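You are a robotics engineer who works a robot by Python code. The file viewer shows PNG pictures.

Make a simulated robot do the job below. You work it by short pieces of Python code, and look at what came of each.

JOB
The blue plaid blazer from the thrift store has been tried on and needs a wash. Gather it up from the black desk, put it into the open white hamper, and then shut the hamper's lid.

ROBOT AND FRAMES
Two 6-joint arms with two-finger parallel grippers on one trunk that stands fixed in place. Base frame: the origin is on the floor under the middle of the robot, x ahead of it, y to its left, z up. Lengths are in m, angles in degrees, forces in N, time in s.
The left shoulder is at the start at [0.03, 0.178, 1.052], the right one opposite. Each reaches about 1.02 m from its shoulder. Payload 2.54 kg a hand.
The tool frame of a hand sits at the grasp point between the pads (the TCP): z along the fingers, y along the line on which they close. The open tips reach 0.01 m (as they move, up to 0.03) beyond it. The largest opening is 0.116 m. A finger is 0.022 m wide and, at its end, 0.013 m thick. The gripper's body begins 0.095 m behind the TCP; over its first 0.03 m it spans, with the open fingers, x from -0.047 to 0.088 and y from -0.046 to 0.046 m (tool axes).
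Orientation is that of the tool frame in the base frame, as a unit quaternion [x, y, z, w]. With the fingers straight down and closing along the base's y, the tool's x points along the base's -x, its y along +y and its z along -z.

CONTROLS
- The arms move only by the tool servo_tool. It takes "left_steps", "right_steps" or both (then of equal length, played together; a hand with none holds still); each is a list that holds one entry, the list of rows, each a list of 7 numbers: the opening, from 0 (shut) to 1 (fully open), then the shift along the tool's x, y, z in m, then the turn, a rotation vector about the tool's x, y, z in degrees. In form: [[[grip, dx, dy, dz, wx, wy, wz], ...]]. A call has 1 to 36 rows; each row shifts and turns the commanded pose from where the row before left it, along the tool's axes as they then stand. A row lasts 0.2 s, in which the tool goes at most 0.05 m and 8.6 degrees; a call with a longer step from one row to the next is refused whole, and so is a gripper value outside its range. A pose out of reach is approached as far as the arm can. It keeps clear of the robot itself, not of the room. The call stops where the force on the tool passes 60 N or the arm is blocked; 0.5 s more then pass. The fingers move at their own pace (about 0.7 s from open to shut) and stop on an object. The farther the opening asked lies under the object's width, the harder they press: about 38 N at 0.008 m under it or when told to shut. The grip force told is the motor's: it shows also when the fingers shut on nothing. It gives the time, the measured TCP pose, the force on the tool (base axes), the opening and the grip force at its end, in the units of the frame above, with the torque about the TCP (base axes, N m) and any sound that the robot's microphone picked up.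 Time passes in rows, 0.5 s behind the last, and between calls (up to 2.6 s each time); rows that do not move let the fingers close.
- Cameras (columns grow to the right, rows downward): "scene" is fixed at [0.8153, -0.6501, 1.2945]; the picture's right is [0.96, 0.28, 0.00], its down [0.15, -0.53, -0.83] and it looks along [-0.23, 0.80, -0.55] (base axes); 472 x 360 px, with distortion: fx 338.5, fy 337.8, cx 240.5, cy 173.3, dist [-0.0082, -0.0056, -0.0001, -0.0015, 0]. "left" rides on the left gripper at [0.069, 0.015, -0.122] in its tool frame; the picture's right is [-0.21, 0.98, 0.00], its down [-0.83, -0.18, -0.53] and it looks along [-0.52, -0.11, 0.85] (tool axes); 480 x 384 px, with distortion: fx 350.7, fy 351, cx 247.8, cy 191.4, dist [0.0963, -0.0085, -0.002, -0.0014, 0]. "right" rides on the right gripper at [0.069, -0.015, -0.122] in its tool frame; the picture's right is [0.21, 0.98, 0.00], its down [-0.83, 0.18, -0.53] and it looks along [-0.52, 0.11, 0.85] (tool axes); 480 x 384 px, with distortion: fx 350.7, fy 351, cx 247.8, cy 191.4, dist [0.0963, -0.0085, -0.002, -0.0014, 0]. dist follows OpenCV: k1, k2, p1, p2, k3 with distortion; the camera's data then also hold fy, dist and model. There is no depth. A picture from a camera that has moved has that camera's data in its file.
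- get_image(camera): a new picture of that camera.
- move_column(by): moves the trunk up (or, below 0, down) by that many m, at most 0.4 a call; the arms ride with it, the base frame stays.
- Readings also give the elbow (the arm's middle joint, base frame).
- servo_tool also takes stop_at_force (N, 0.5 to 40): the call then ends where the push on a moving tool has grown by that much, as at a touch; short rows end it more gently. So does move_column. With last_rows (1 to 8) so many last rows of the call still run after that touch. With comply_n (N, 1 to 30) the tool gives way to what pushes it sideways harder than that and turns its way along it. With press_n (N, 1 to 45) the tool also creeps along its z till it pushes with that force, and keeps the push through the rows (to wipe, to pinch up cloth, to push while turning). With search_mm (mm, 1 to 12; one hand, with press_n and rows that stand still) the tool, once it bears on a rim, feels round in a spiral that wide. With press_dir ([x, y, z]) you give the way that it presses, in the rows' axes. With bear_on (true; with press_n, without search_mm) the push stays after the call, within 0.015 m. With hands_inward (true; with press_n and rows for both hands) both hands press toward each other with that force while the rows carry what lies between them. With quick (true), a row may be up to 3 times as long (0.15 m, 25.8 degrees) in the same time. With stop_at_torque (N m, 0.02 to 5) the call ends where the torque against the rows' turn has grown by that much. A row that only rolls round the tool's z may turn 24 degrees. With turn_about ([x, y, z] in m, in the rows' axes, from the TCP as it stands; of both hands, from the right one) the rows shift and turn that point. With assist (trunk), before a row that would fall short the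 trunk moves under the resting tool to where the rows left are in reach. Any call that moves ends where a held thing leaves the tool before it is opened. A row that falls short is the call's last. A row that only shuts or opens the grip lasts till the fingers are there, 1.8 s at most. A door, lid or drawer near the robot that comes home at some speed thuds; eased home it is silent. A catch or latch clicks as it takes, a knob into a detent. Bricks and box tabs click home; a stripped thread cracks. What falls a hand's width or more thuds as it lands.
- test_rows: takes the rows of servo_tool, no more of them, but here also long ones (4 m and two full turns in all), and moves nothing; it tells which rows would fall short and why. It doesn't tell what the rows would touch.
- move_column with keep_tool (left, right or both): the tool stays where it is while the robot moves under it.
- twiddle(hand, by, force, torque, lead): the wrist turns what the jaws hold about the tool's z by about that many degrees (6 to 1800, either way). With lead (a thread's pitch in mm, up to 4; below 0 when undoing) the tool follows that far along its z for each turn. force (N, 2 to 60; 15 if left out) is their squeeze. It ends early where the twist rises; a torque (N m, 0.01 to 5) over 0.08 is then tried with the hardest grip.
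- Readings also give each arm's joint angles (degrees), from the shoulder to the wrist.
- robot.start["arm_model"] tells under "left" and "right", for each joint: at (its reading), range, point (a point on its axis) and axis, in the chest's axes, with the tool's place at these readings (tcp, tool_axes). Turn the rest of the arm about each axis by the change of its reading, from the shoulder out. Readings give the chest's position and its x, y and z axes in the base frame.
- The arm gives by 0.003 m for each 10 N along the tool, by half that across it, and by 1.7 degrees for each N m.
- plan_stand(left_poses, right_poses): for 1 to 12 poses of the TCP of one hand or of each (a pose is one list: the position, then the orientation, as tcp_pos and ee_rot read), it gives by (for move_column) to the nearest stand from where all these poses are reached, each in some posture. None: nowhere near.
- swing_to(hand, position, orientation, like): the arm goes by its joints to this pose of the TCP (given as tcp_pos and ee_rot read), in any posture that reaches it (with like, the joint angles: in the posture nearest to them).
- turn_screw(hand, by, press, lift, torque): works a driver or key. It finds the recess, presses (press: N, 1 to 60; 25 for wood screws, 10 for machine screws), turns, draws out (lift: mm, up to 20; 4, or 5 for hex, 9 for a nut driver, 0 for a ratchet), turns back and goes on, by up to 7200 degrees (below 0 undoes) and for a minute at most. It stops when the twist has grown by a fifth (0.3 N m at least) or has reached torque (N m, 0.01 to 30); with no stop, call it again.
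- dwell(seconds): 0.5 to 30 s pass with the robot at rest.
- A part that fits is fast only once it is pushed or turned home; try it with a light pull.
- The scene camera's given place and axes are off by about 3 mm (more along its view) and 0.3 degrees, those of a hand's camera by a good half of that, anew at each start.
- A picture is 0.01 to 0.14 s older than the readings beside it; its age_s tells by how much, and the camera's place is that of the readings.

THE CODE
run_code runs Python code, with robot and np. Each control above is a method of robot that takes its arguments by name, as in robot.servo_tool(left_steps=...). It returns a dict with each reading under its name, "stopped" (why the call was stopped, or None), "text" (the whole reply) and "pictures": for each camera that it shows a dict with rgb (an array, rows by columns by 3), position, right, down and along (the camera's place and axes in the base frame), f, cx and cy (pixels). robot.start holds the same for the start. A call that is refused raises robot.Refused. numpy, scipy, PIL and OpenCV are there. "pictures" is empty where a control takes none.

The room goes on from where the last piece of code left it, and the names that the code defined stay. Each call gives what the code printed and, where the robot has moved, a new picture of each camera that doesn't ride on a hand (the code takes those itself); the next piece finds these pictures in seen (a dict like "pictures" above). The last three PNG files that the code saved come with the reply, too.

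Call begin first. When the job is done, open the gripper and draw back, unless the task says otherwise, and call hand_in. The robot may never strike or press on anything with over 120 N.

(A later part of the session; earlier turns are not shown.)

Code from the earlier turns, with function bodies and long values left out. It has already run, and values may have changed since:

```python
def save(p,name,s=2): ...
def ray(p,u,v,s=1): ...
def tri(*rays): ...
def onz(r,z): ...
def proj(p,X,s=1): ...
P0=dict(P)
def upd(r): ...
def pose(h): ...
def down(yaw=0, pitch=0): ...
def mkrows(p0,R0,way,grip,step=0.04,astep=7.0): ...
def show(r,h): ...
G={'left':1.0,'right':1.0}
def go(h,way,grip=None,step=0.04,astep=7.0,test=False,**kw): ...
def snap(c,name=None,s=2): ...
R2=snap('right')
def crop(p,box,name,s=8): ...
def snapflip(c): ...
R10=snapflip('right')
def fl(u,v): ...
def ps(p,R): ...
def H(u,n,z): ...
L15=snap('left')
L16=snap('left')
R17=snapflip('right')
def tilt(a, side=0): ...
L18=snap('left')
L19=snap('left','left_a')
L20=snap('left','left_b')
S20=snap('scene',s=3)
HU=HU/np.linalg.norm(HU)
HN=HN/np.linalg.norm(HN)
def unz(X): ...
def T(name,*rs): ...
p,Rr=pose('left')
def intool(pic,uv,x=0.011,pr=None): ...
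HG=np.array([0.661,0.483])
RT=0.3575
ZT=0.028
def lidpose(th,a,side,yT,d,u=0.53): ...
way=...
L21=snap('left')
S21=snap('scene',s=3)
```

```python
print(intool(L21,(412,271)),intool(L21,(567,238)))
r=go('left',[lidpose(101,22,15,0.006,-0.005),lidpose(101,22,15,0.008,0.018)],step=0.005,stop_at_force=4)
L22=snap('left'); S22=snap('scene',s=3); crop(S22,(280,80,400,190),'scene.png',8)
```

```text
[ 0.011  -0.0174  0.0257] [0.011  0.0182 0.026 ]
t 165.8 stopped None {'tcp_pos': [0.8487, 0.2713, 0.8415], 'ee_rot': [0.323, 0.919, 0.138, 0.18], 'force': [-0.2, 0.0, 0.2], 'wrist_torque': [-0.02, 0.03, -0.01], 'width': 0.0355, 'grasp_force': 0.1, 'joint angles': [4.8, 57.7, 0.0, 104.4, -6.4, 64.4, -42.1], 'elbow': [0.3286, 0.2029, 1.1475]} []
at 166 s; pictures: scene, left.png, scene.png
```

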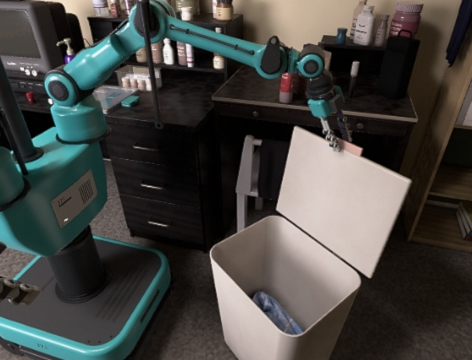

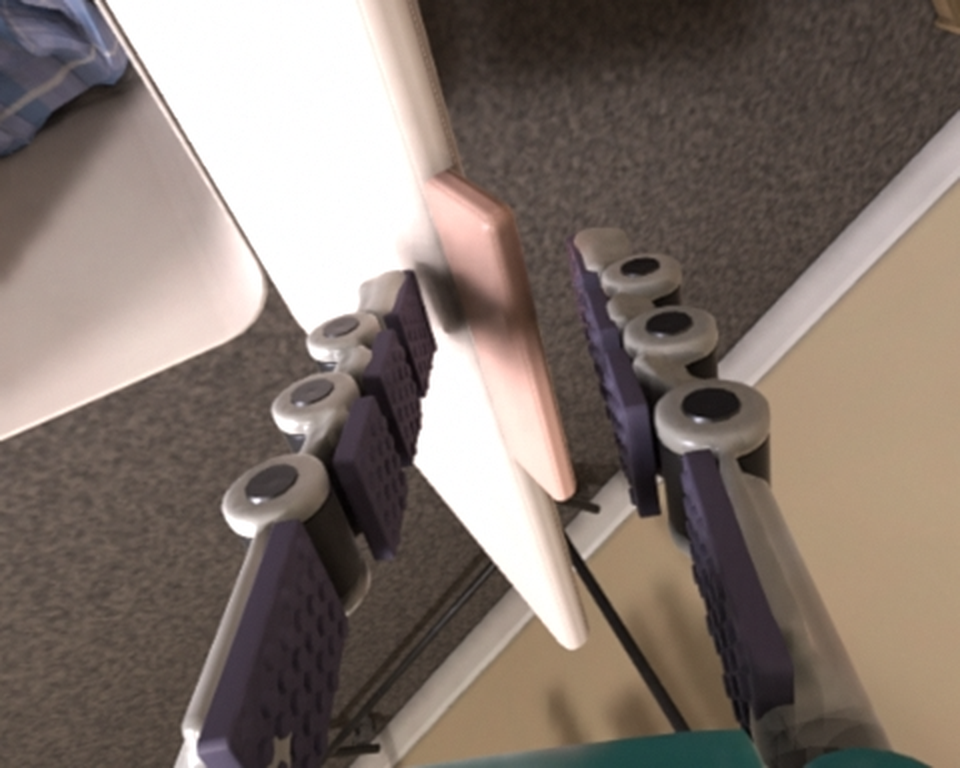

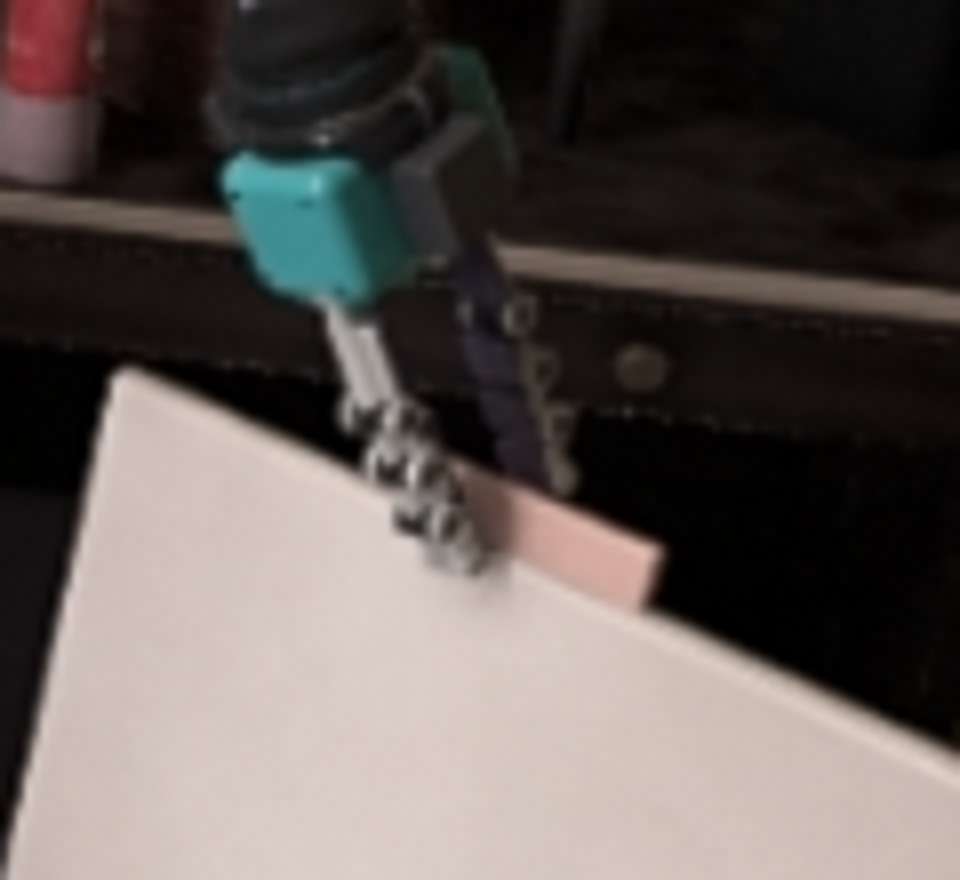

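```python
way=[lidpose(th,22,15,0.014,0.02) for th in np.arange(101,81.9,-1)]
r=go('left',way,step=0.02,stop_at_force=6)
q=upd(robot.dwell(seconds=1.0)); print(q['left_mean force'],unz(np.array(q['left_mean force'])))
L23=snap('left'); S23=snap('scene',s=3)
def tabtool(pic,uv,u=0.501):
    # near top corner of the tab lies in the plane u=const
    o,d=ray(pic,*uv,2); X=o+d*(u-o@HU)/(d@HU); p,Rr=pose('left')
    v=unz(X); print('unz',v,'theta',np.degrees(np.arctan2(v[2]-HG[1],HG[0]-v[1])).round(1),'r',np.hypot(v[2]-HG[1],HG[0]-v[1]).round(4),'tool',Rr.inv().apply(X+HU*(0.53-u)-p).round(4))
```

```text
t 171.4 stopped None {'tcp_pos': [0.7775, 0.1707, 0.8386], 'ee_rot': [0.324, 0.917, 0.144, 0.18], 'force': [-0.5, 0.1, -0.4], 'wrist_torque': [0.03, 0.0, 0.0], 'width': 0.0355, 'grasp_force': 0.2, 'joint angles': [-3.8, 45.1, 0.0, 116.8, -11.1, 65.4, -32.7], 'elbow': [0.2778, 0.1629, 1.2078]} []
[-0.18, -0.24, -0.27] [-0.0045 -0.3    -0.27  ]
at 172 s; pictures: scene, left.png, scene.png
```

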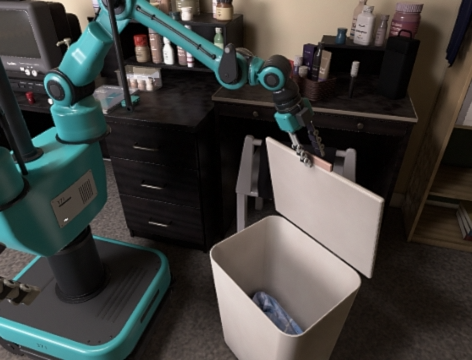

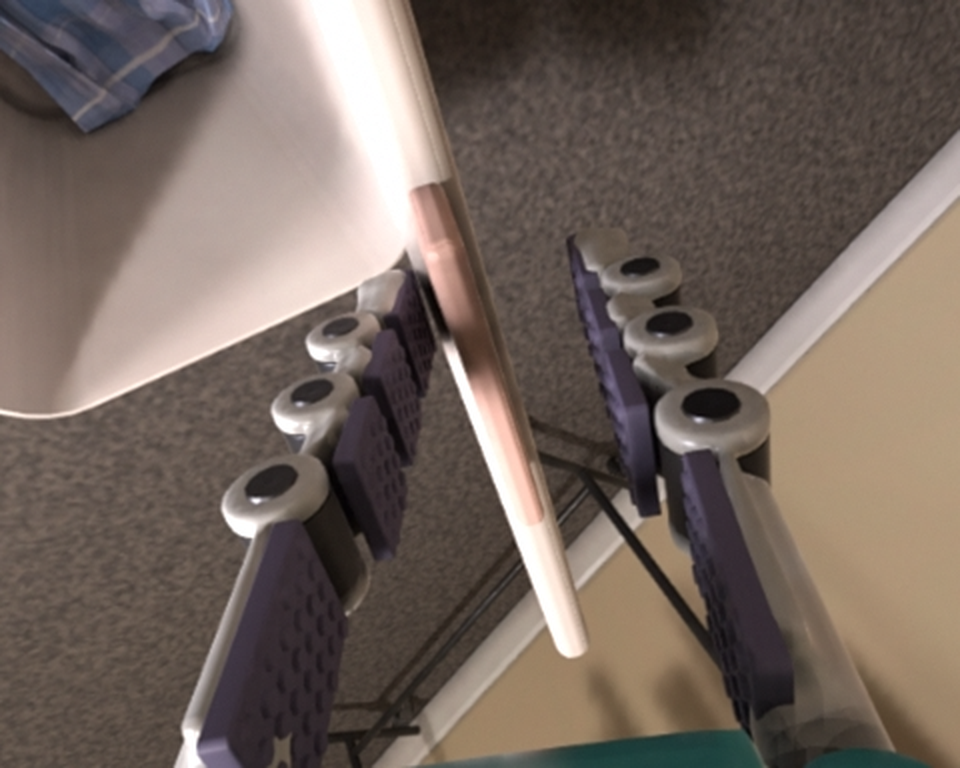

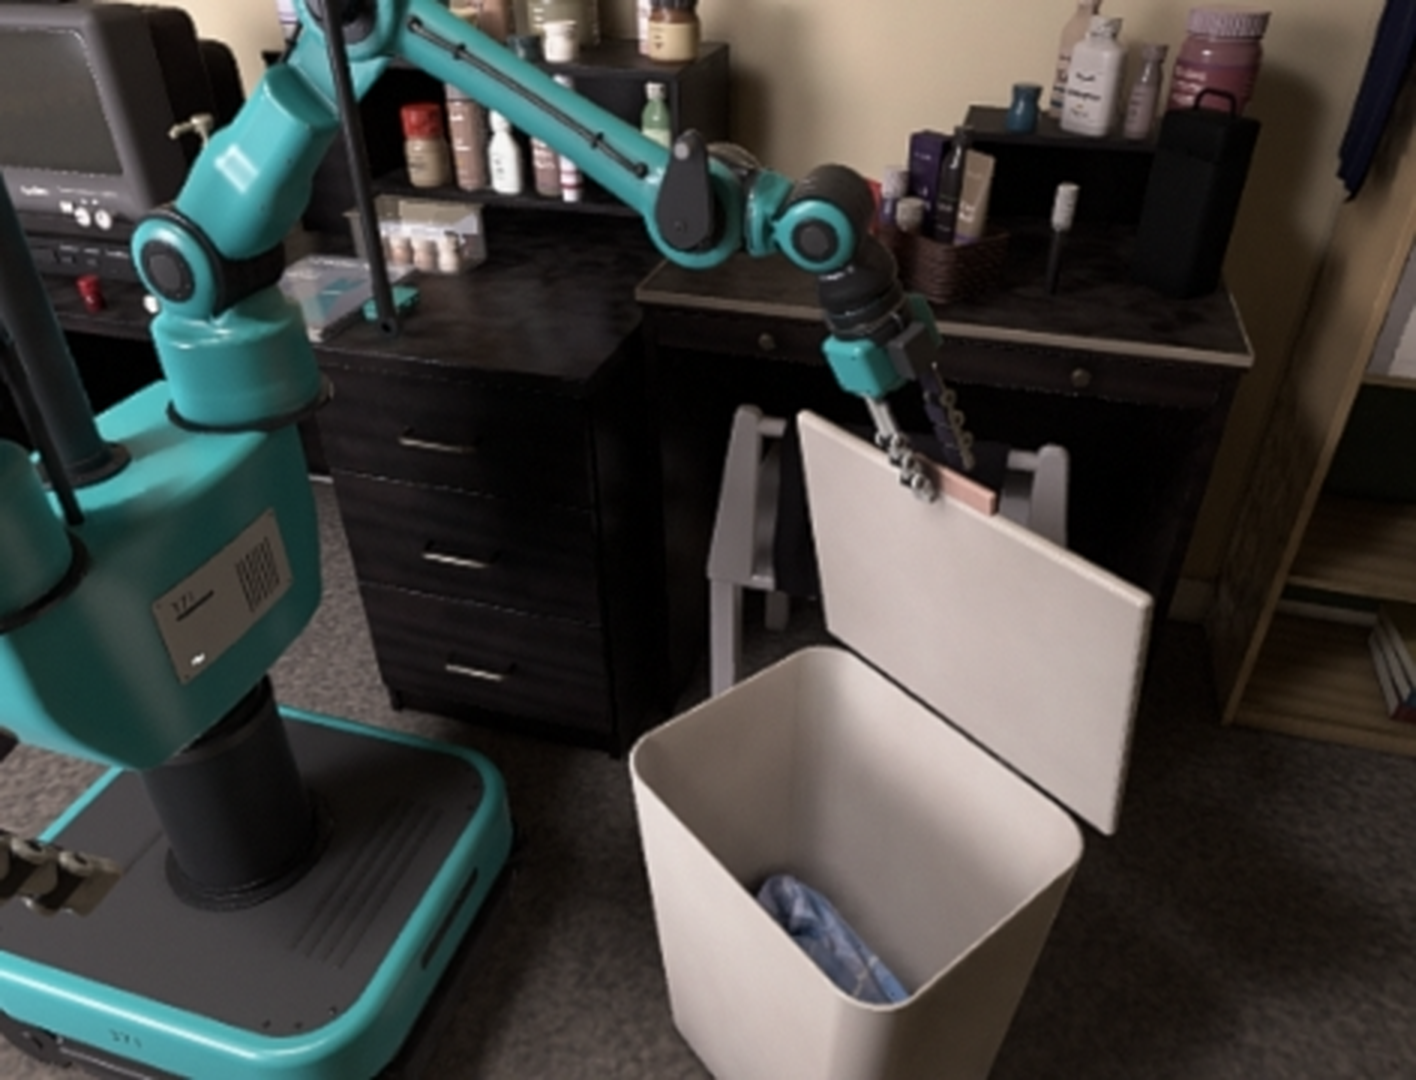

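```python
tabtool(L22,(497,213)); tabtool(L23,(441,250))
def prof(th):
    a=np.interp(th,[0,15,30,50,70,80],[30,36,41,38,25,22]); s=np.interp(th,[30,50,70,80],[0,5,11,15]); return a,s
way=[lidpose(th,*prof(th),-0.013,0.021) for th in np.arange(77,44.9,-1)]
r=go('left',way,step=0.02,stop_at_force=6)
q=upd(robot.dwell(seconds=1.0)); print(unz(np.array(q['left_mean force'])))
L24=snap('left'); S24=snap('scene',s=3)
```

```text
unz [0.501  0.7276 0.8367] theta 100.7 r 0.3599 tool [0.0119 0.1217 0.051 ]
unz [0.501  0.5916 0.8362] theta 78.9 r 0.36 tool [-0.0011 -0.0043  0.0013]
t 181.5 stopped None {'tcp_pos': [0.6704, 0.0247, 0.7485], 'ee_rot': [0.305, 0.891, 0.307, 0.133], 'force': [-0.7, -0.5, -0.1], 'wrist_torque': [0.01, -0.05, 0.02], 'width': 0.0355, 'grasp_force': 0.5, 'joint angles': [-26.5, 50.9, 0.0, 137.1, -38.0, 79.9, -7.7], 'elbow': [0.2762, 0.0574, 1.1801]} []
[ 0.7519 -0.8134 -0.22  ]
at 182 s; pictures: scene, left.png, scene.png
```

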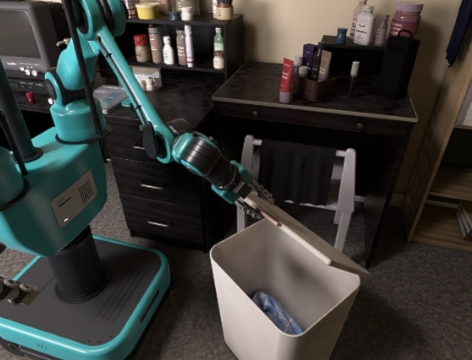

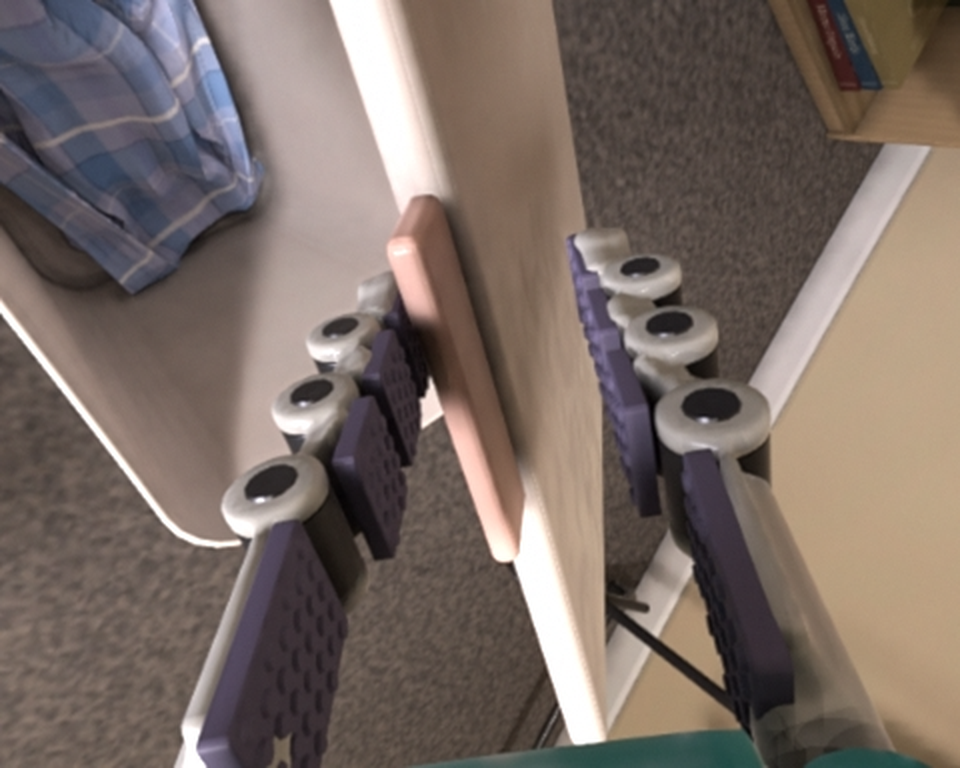

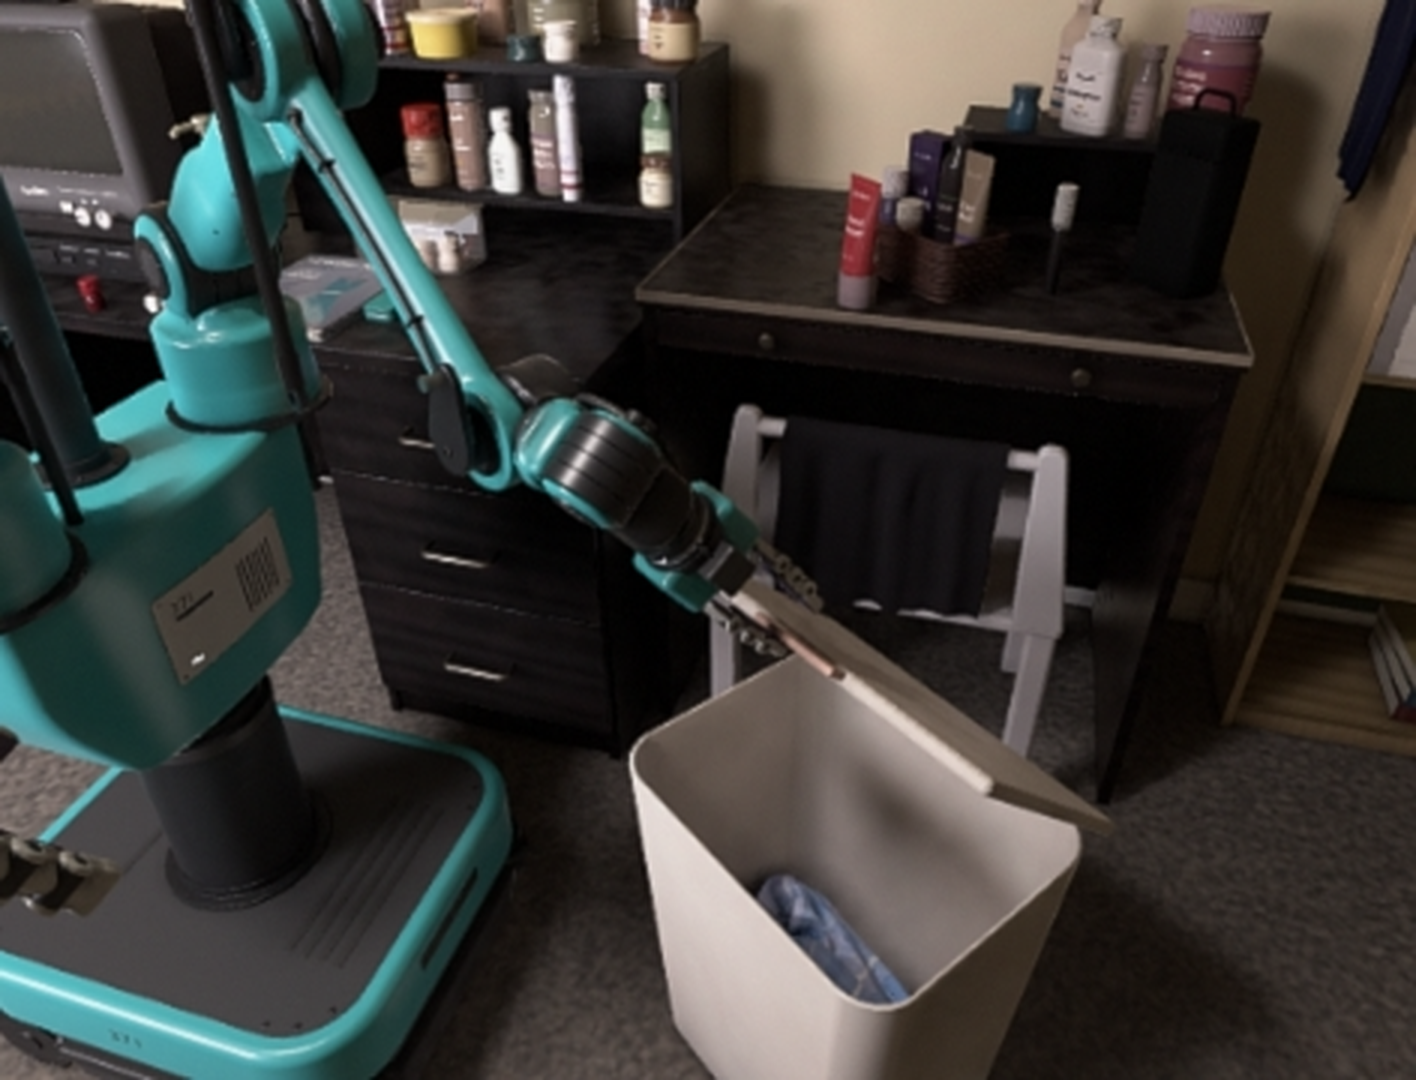

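```python
tabtool(L24,(400,243))
def arc(ths,wf,d=0.020,**kw):
    p0,R0=pose('left'); rows=[]
    for th in ths:
        w=wf(th); zt=np.interp(w,[0.035,0.06,0.081],[0.026,0.0232,0.0185])
        a,s=prof(th)
        p1,R1=lidpose(th,a,s,-w/2+0.004,d+(ZT-zt))
        rows+=mkrows(p0,R0,[(p1,R1)],w/0.116,0.02,5); p0,R0=p1,R1; G['left']=w/0.116
    r=upd(robot.servo_tool(left_steps=[rows],**kw)); show(r,'left'); return r
wf=lambda th: float(np.interp(th,[15,45],[0.062,0.036]))
r=arc(np.arange(44,14.9,-1),wf,d=0.018,stop_at_force=6)
q=upd(robot.dwell(seconds=1.0)); print(unz(np.array(q['left_mean force'])))
L25=snap('left'); S25=snap('scene',s=3); R25=snapflip('right')
```

```text
unz [0.501  0.4058 0.739 ] theta 45.1 r 0.3615 tool [-0.0022 -0.0124  0.0022]
t 190.0 stopped None {'tcp_pos': [0.6256, -0.0424, 0.5962], 'ee_rot': [0.293, 0.906, 0.291, 0.094], 'force': [-0.8, -2.3, -0.9], 'wrist_torque': [-0.02, 0.04, 0.0], 'width': 0.0613, 'grasp_force': 1.0, 'joint angles': [-33.2, 70.7, 0.0, 147.4, -35.6, 88.2, -1.9], 'elbow': [0.3085, -0.0028, 1.0744]} []
[-0.0448 -2.3196 -0.74  ]
at 191 s; pictures: scene, left.png, scene.png, right.png
```

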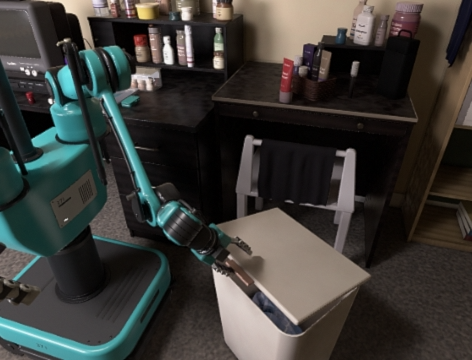

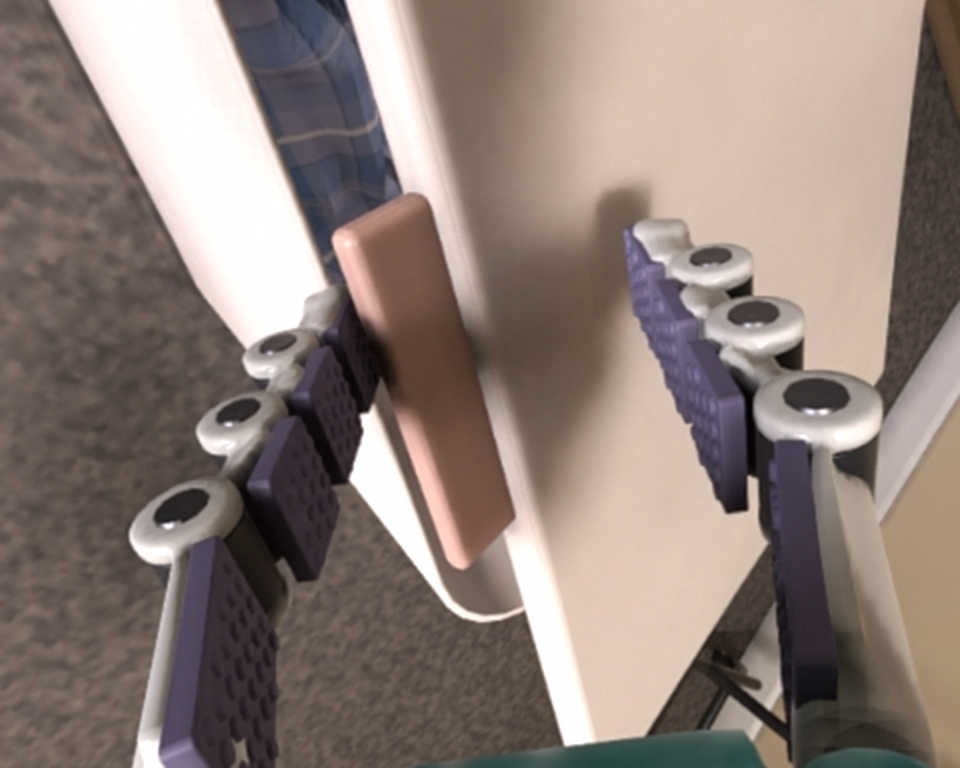

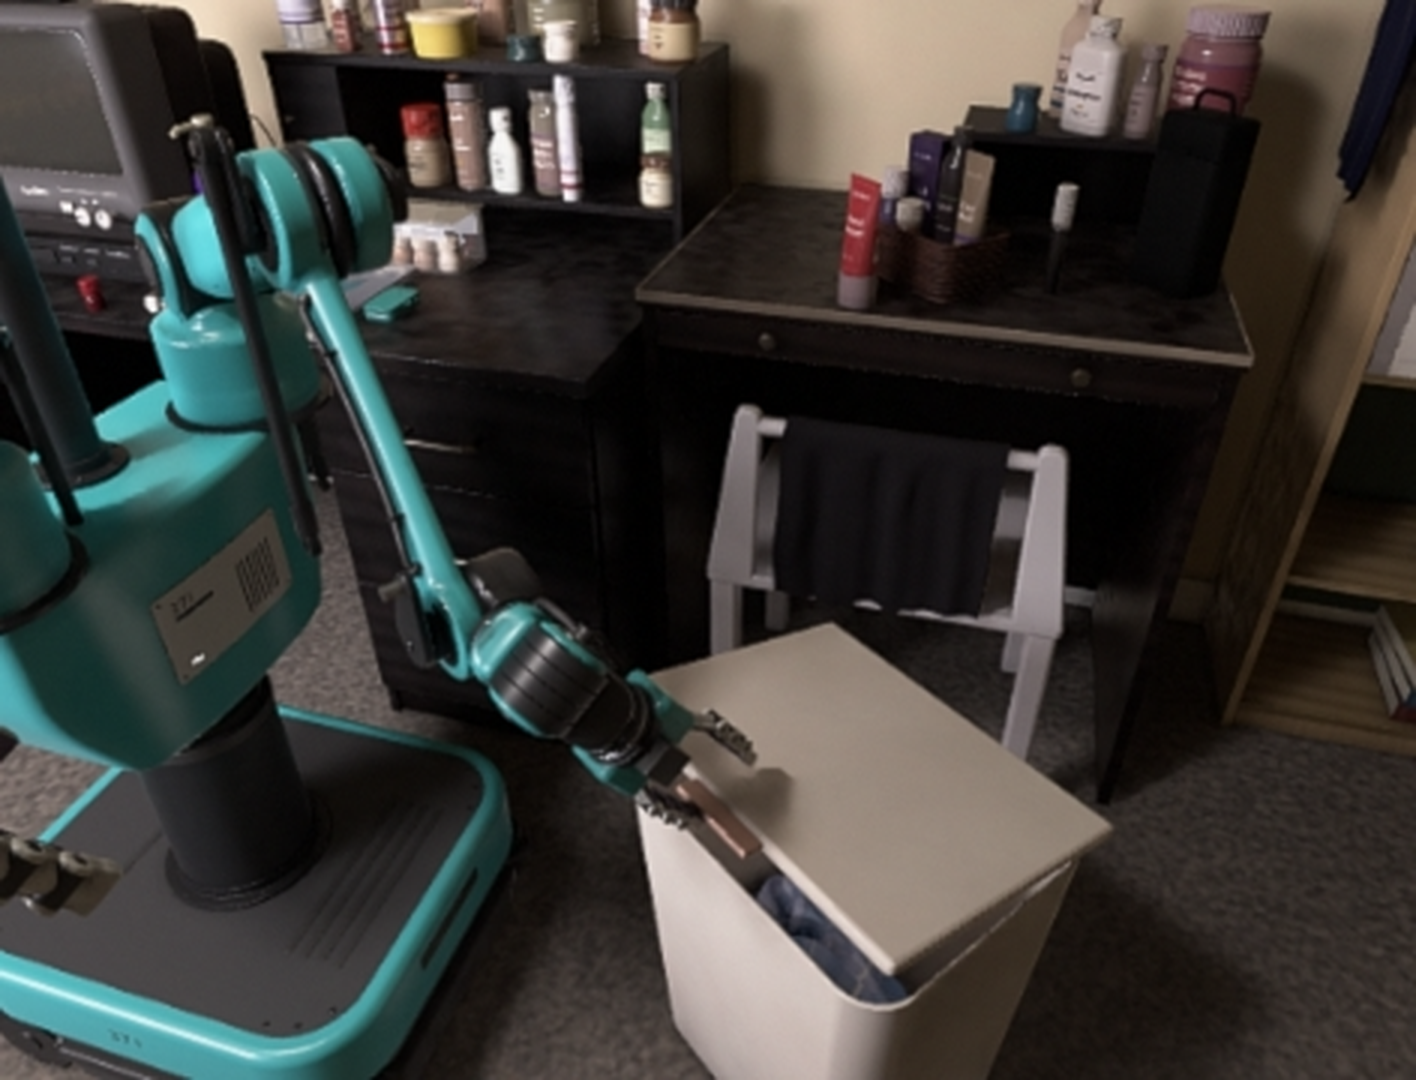

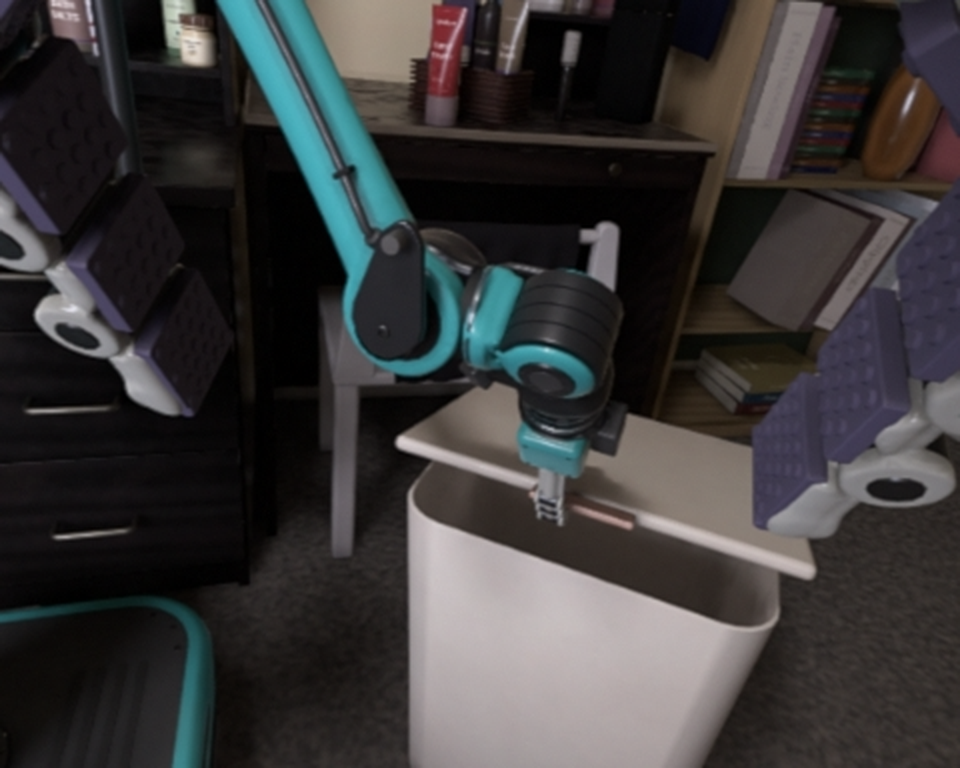

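```python
tabtool(L25,(343,238))
wf=lambda th: float(np.interp(th,[3,15],[0.07,0.062]))
r=arc(np.r_[np.arange(14,4,-1.0),np.arange(4,1.4,-0.5)],wf,d=0.016,stop_at_force=5)
q=upd(robot.dwell(seconds=1.0)); print(unz(np.array(q['left_mean force'])))
L26=snap('left'); S26=snap('scene',s=3); R26=snapflip('right')
```

```text
unz [0.501  0.3167 0.5843] theta 16.4 r 0.3589 tool [ 0.0011 -0.0205 -0.0001]
t 193.8 stopped stopped in row 9 (left hand): the force on the tool changed by as much as was asked; the commanded pose now lies on the row's line, as far along as the tool got {'tcp_pos': [0.6211, -0.0464, 0.5504], 'ee_rot': [0.295, 0.912, 0.27, 0.086], 'force': [-1.2, -2.1, -2.0], 'wrist_torque': [-0.07, 0.03, 0.03], 'width': 0.0672, 'grasp_force': 1.7, 'joint angles': [-32.9, 76.3, 0.0, 149.5, -32.8, 88.3, -2.3], 'elbow': [0.32, -0.0057, 1.0418]} []
[-0.0792 -4.3473 -0.88  ]
at 195 s; pictures: scene, left.png, scene.png, right.png
```

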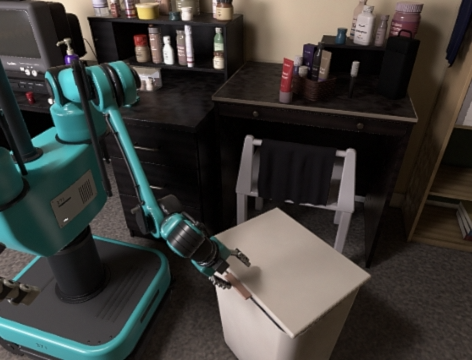

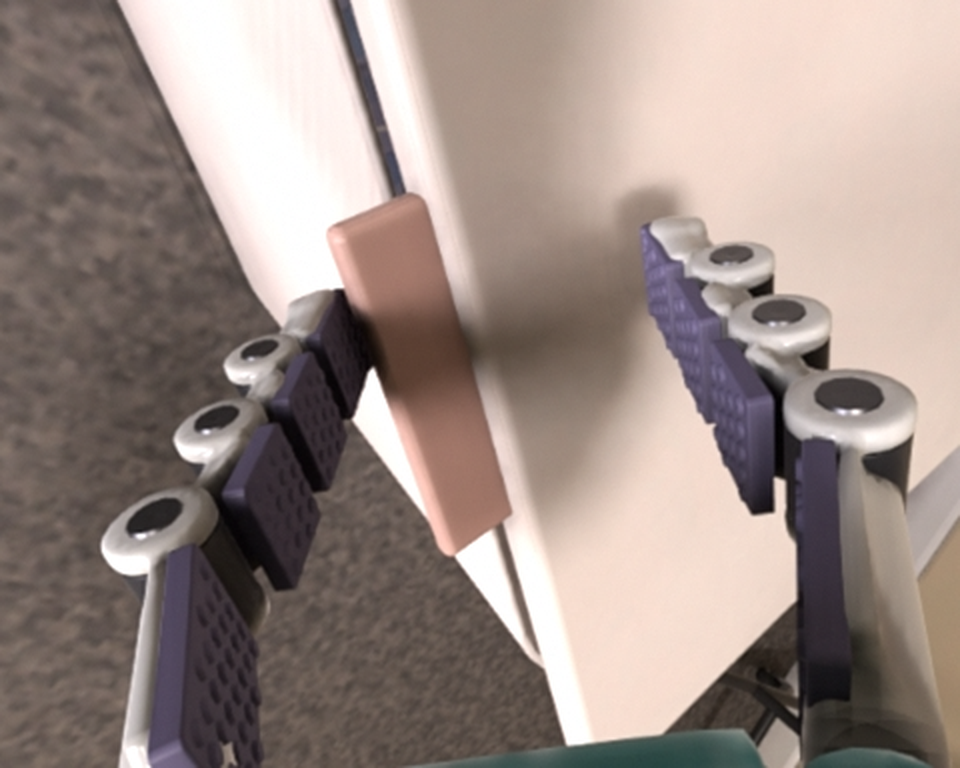

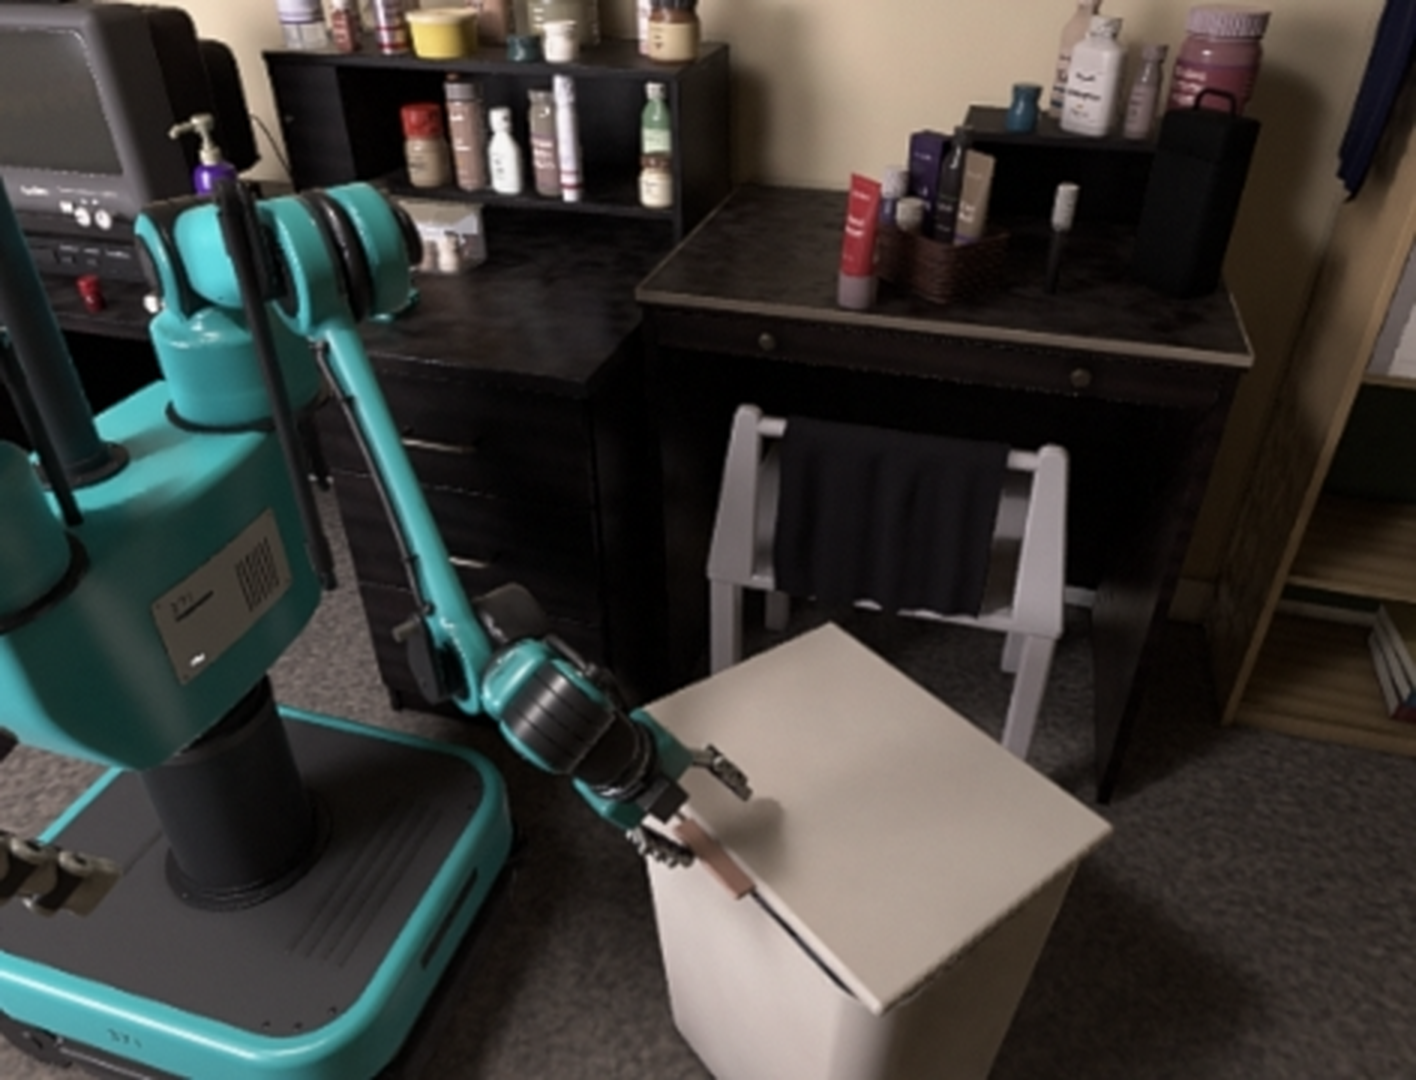

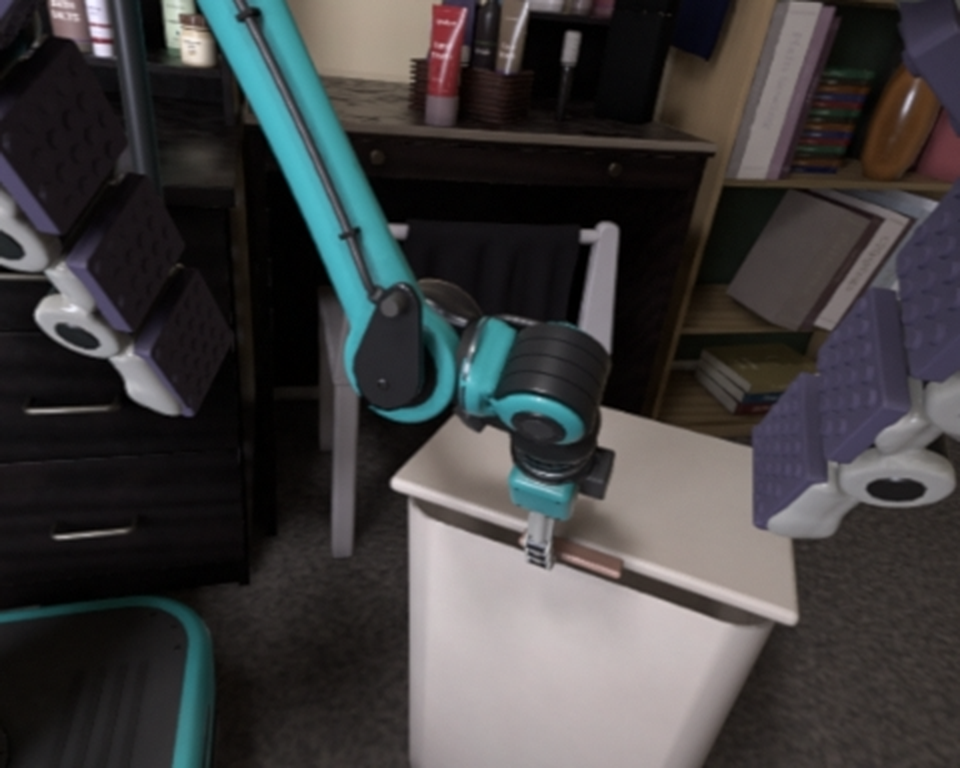

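```python
tabtool(L26,(338,233))
print(intool(L25,(345,286)),intool(L26,(343,290)),intool(L26,(641,228)))
p,Rr=pose('left'); G['left']=0.0672/0.116
r=go('left',[(p-0.002*HN-np.array([0,0,0.004]),Rr)],step=0.0015)
q=upd(robot.dwell(seconds=1.0)); print(unz(np.array(q['left_mean force'])), unz(pose('left')[0]))
L27=snap('left'); S27=snap('scene',s=3)
```

```text
unz [0.501  0.3089 0.5368] theta 8.7 r 0.3562 tool [-0.0002 -0.0229  0.0013]
[ 0.011   0.0007 -0.0121] [ 0.011  -0.0313  0.0187] [0.011  0.0334 0.0183]
t 195.7 stopped None {'tcp_pos': [0.6199, -0.0488, 0.5483], 'ee_rot': [0.294, 0.914, 0.266, 0.086], 'force': [-3.8, -3.5, -0.3], 'wrist_torque': [-0.14, 0.11, 0.0], 'width': 0.0683, 'grasp_force': 2.4, 'joint angles': [-33.0, 76.6, 0.0, 149.5, -32.6, 88.4, -2.2], 'elbow': [0.3199, -0.008, 1.0394]} []
[-0.386  -4.9288 -0.95  ] [0.5301 0.325  0.548 ]
at 197 s; pictures: scene, left.png, scene.png
```

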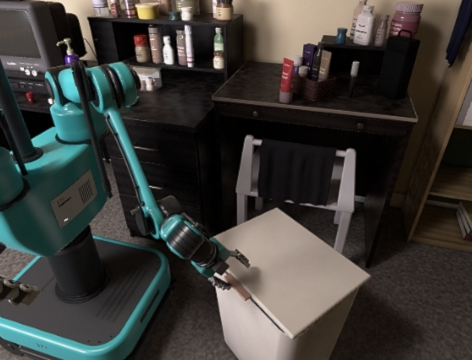

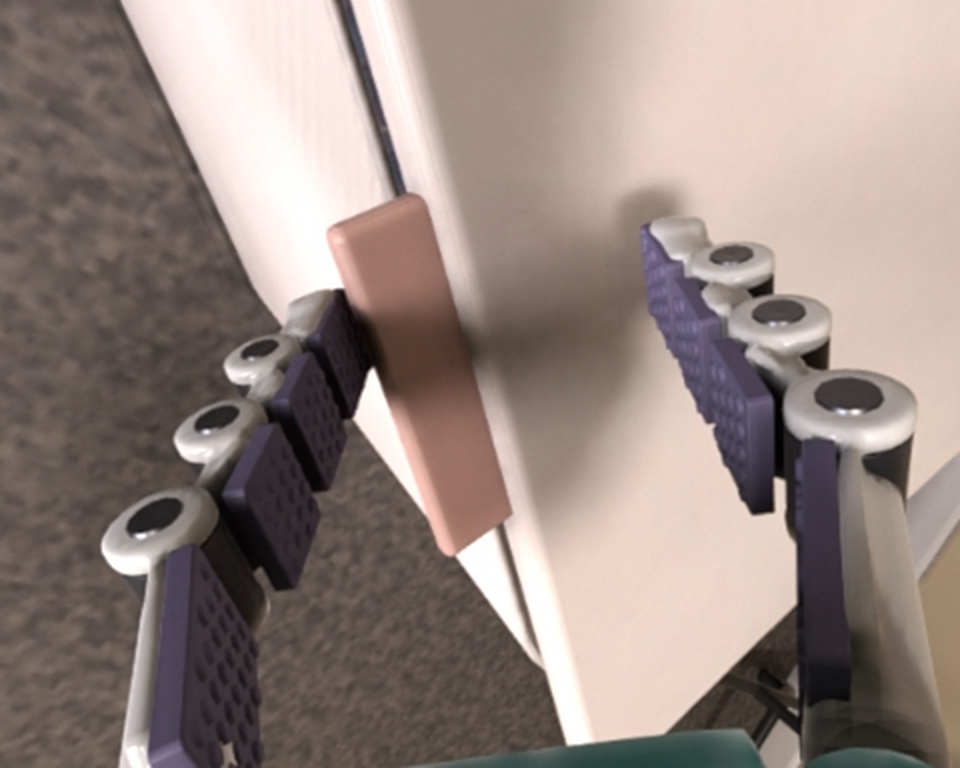

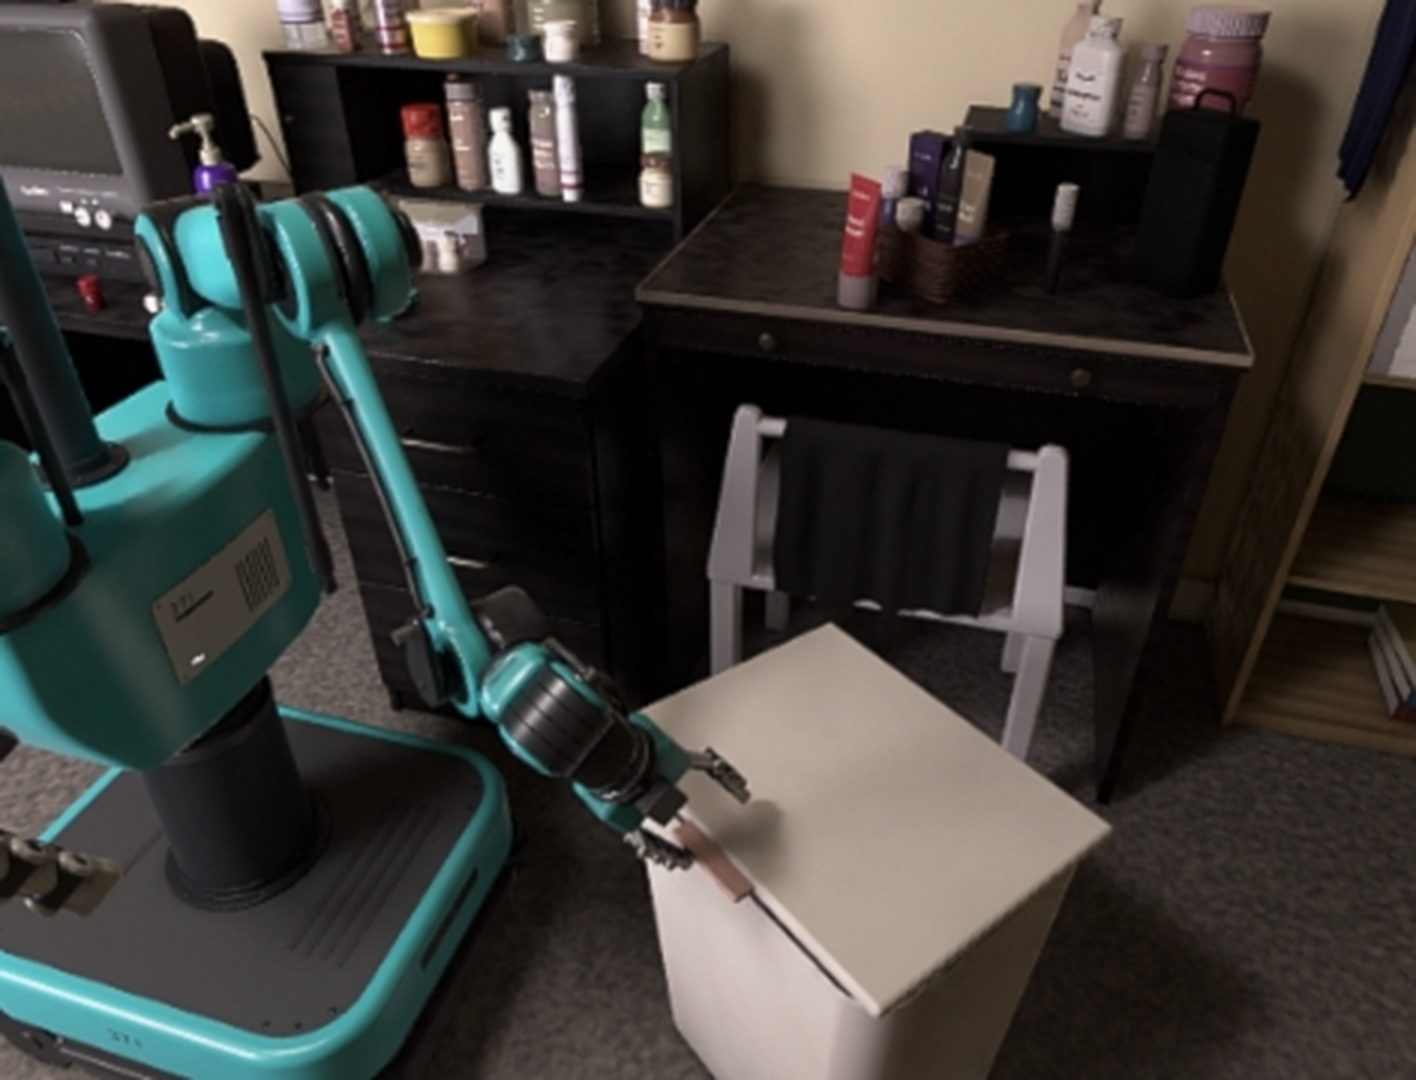

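```python
def nudge(dn,dz,n=4):
    p,Rr=pose('left'); d=Rr.inv().apply(dn*HN+np.array([0,0,dz]))/n
    r=upd(robot.servo_tool(left_steps=[[[G['left'],*map(float,d),0,0,0]]*n+[[G['left'],0,0,0,0,0,0]]*4]))
    print(r['stopped'],'tcp',unz(pose('left')[0]),'F',unz(np.array(r['left_mean force'])),r['left_width'],r['left_grasp_force'],r['left_joint angles'],[l for l in r['text'].split('\n') if 'sound' in l or 'hear' in l])
    return r
r=nudge(-0.003,-0.005)
r=nudge(-0.0025,-0.010,5)
L28=snap('left'); S28=snap('scene',s=3)
```

```text
None tcp [0.5306 0.3231 0.5427] F [-0.4103 -0.2859 -1.45  ] 0.0678 0.5 [-33.3, 77.5, 0.0, 149.9, -32.9, 88.4, -2.0] []
None tcp [0.5306 0.3205 0.5321] F [ 0.208  -0.1331 -0.37  ] 0.0678 0.0 [-33.5, 79.0, 0.0, 150.2, -32.9, 88.6, -1.8] ['heard: thud']
at 200 s; pictures: scene, left.png, scene.png
```

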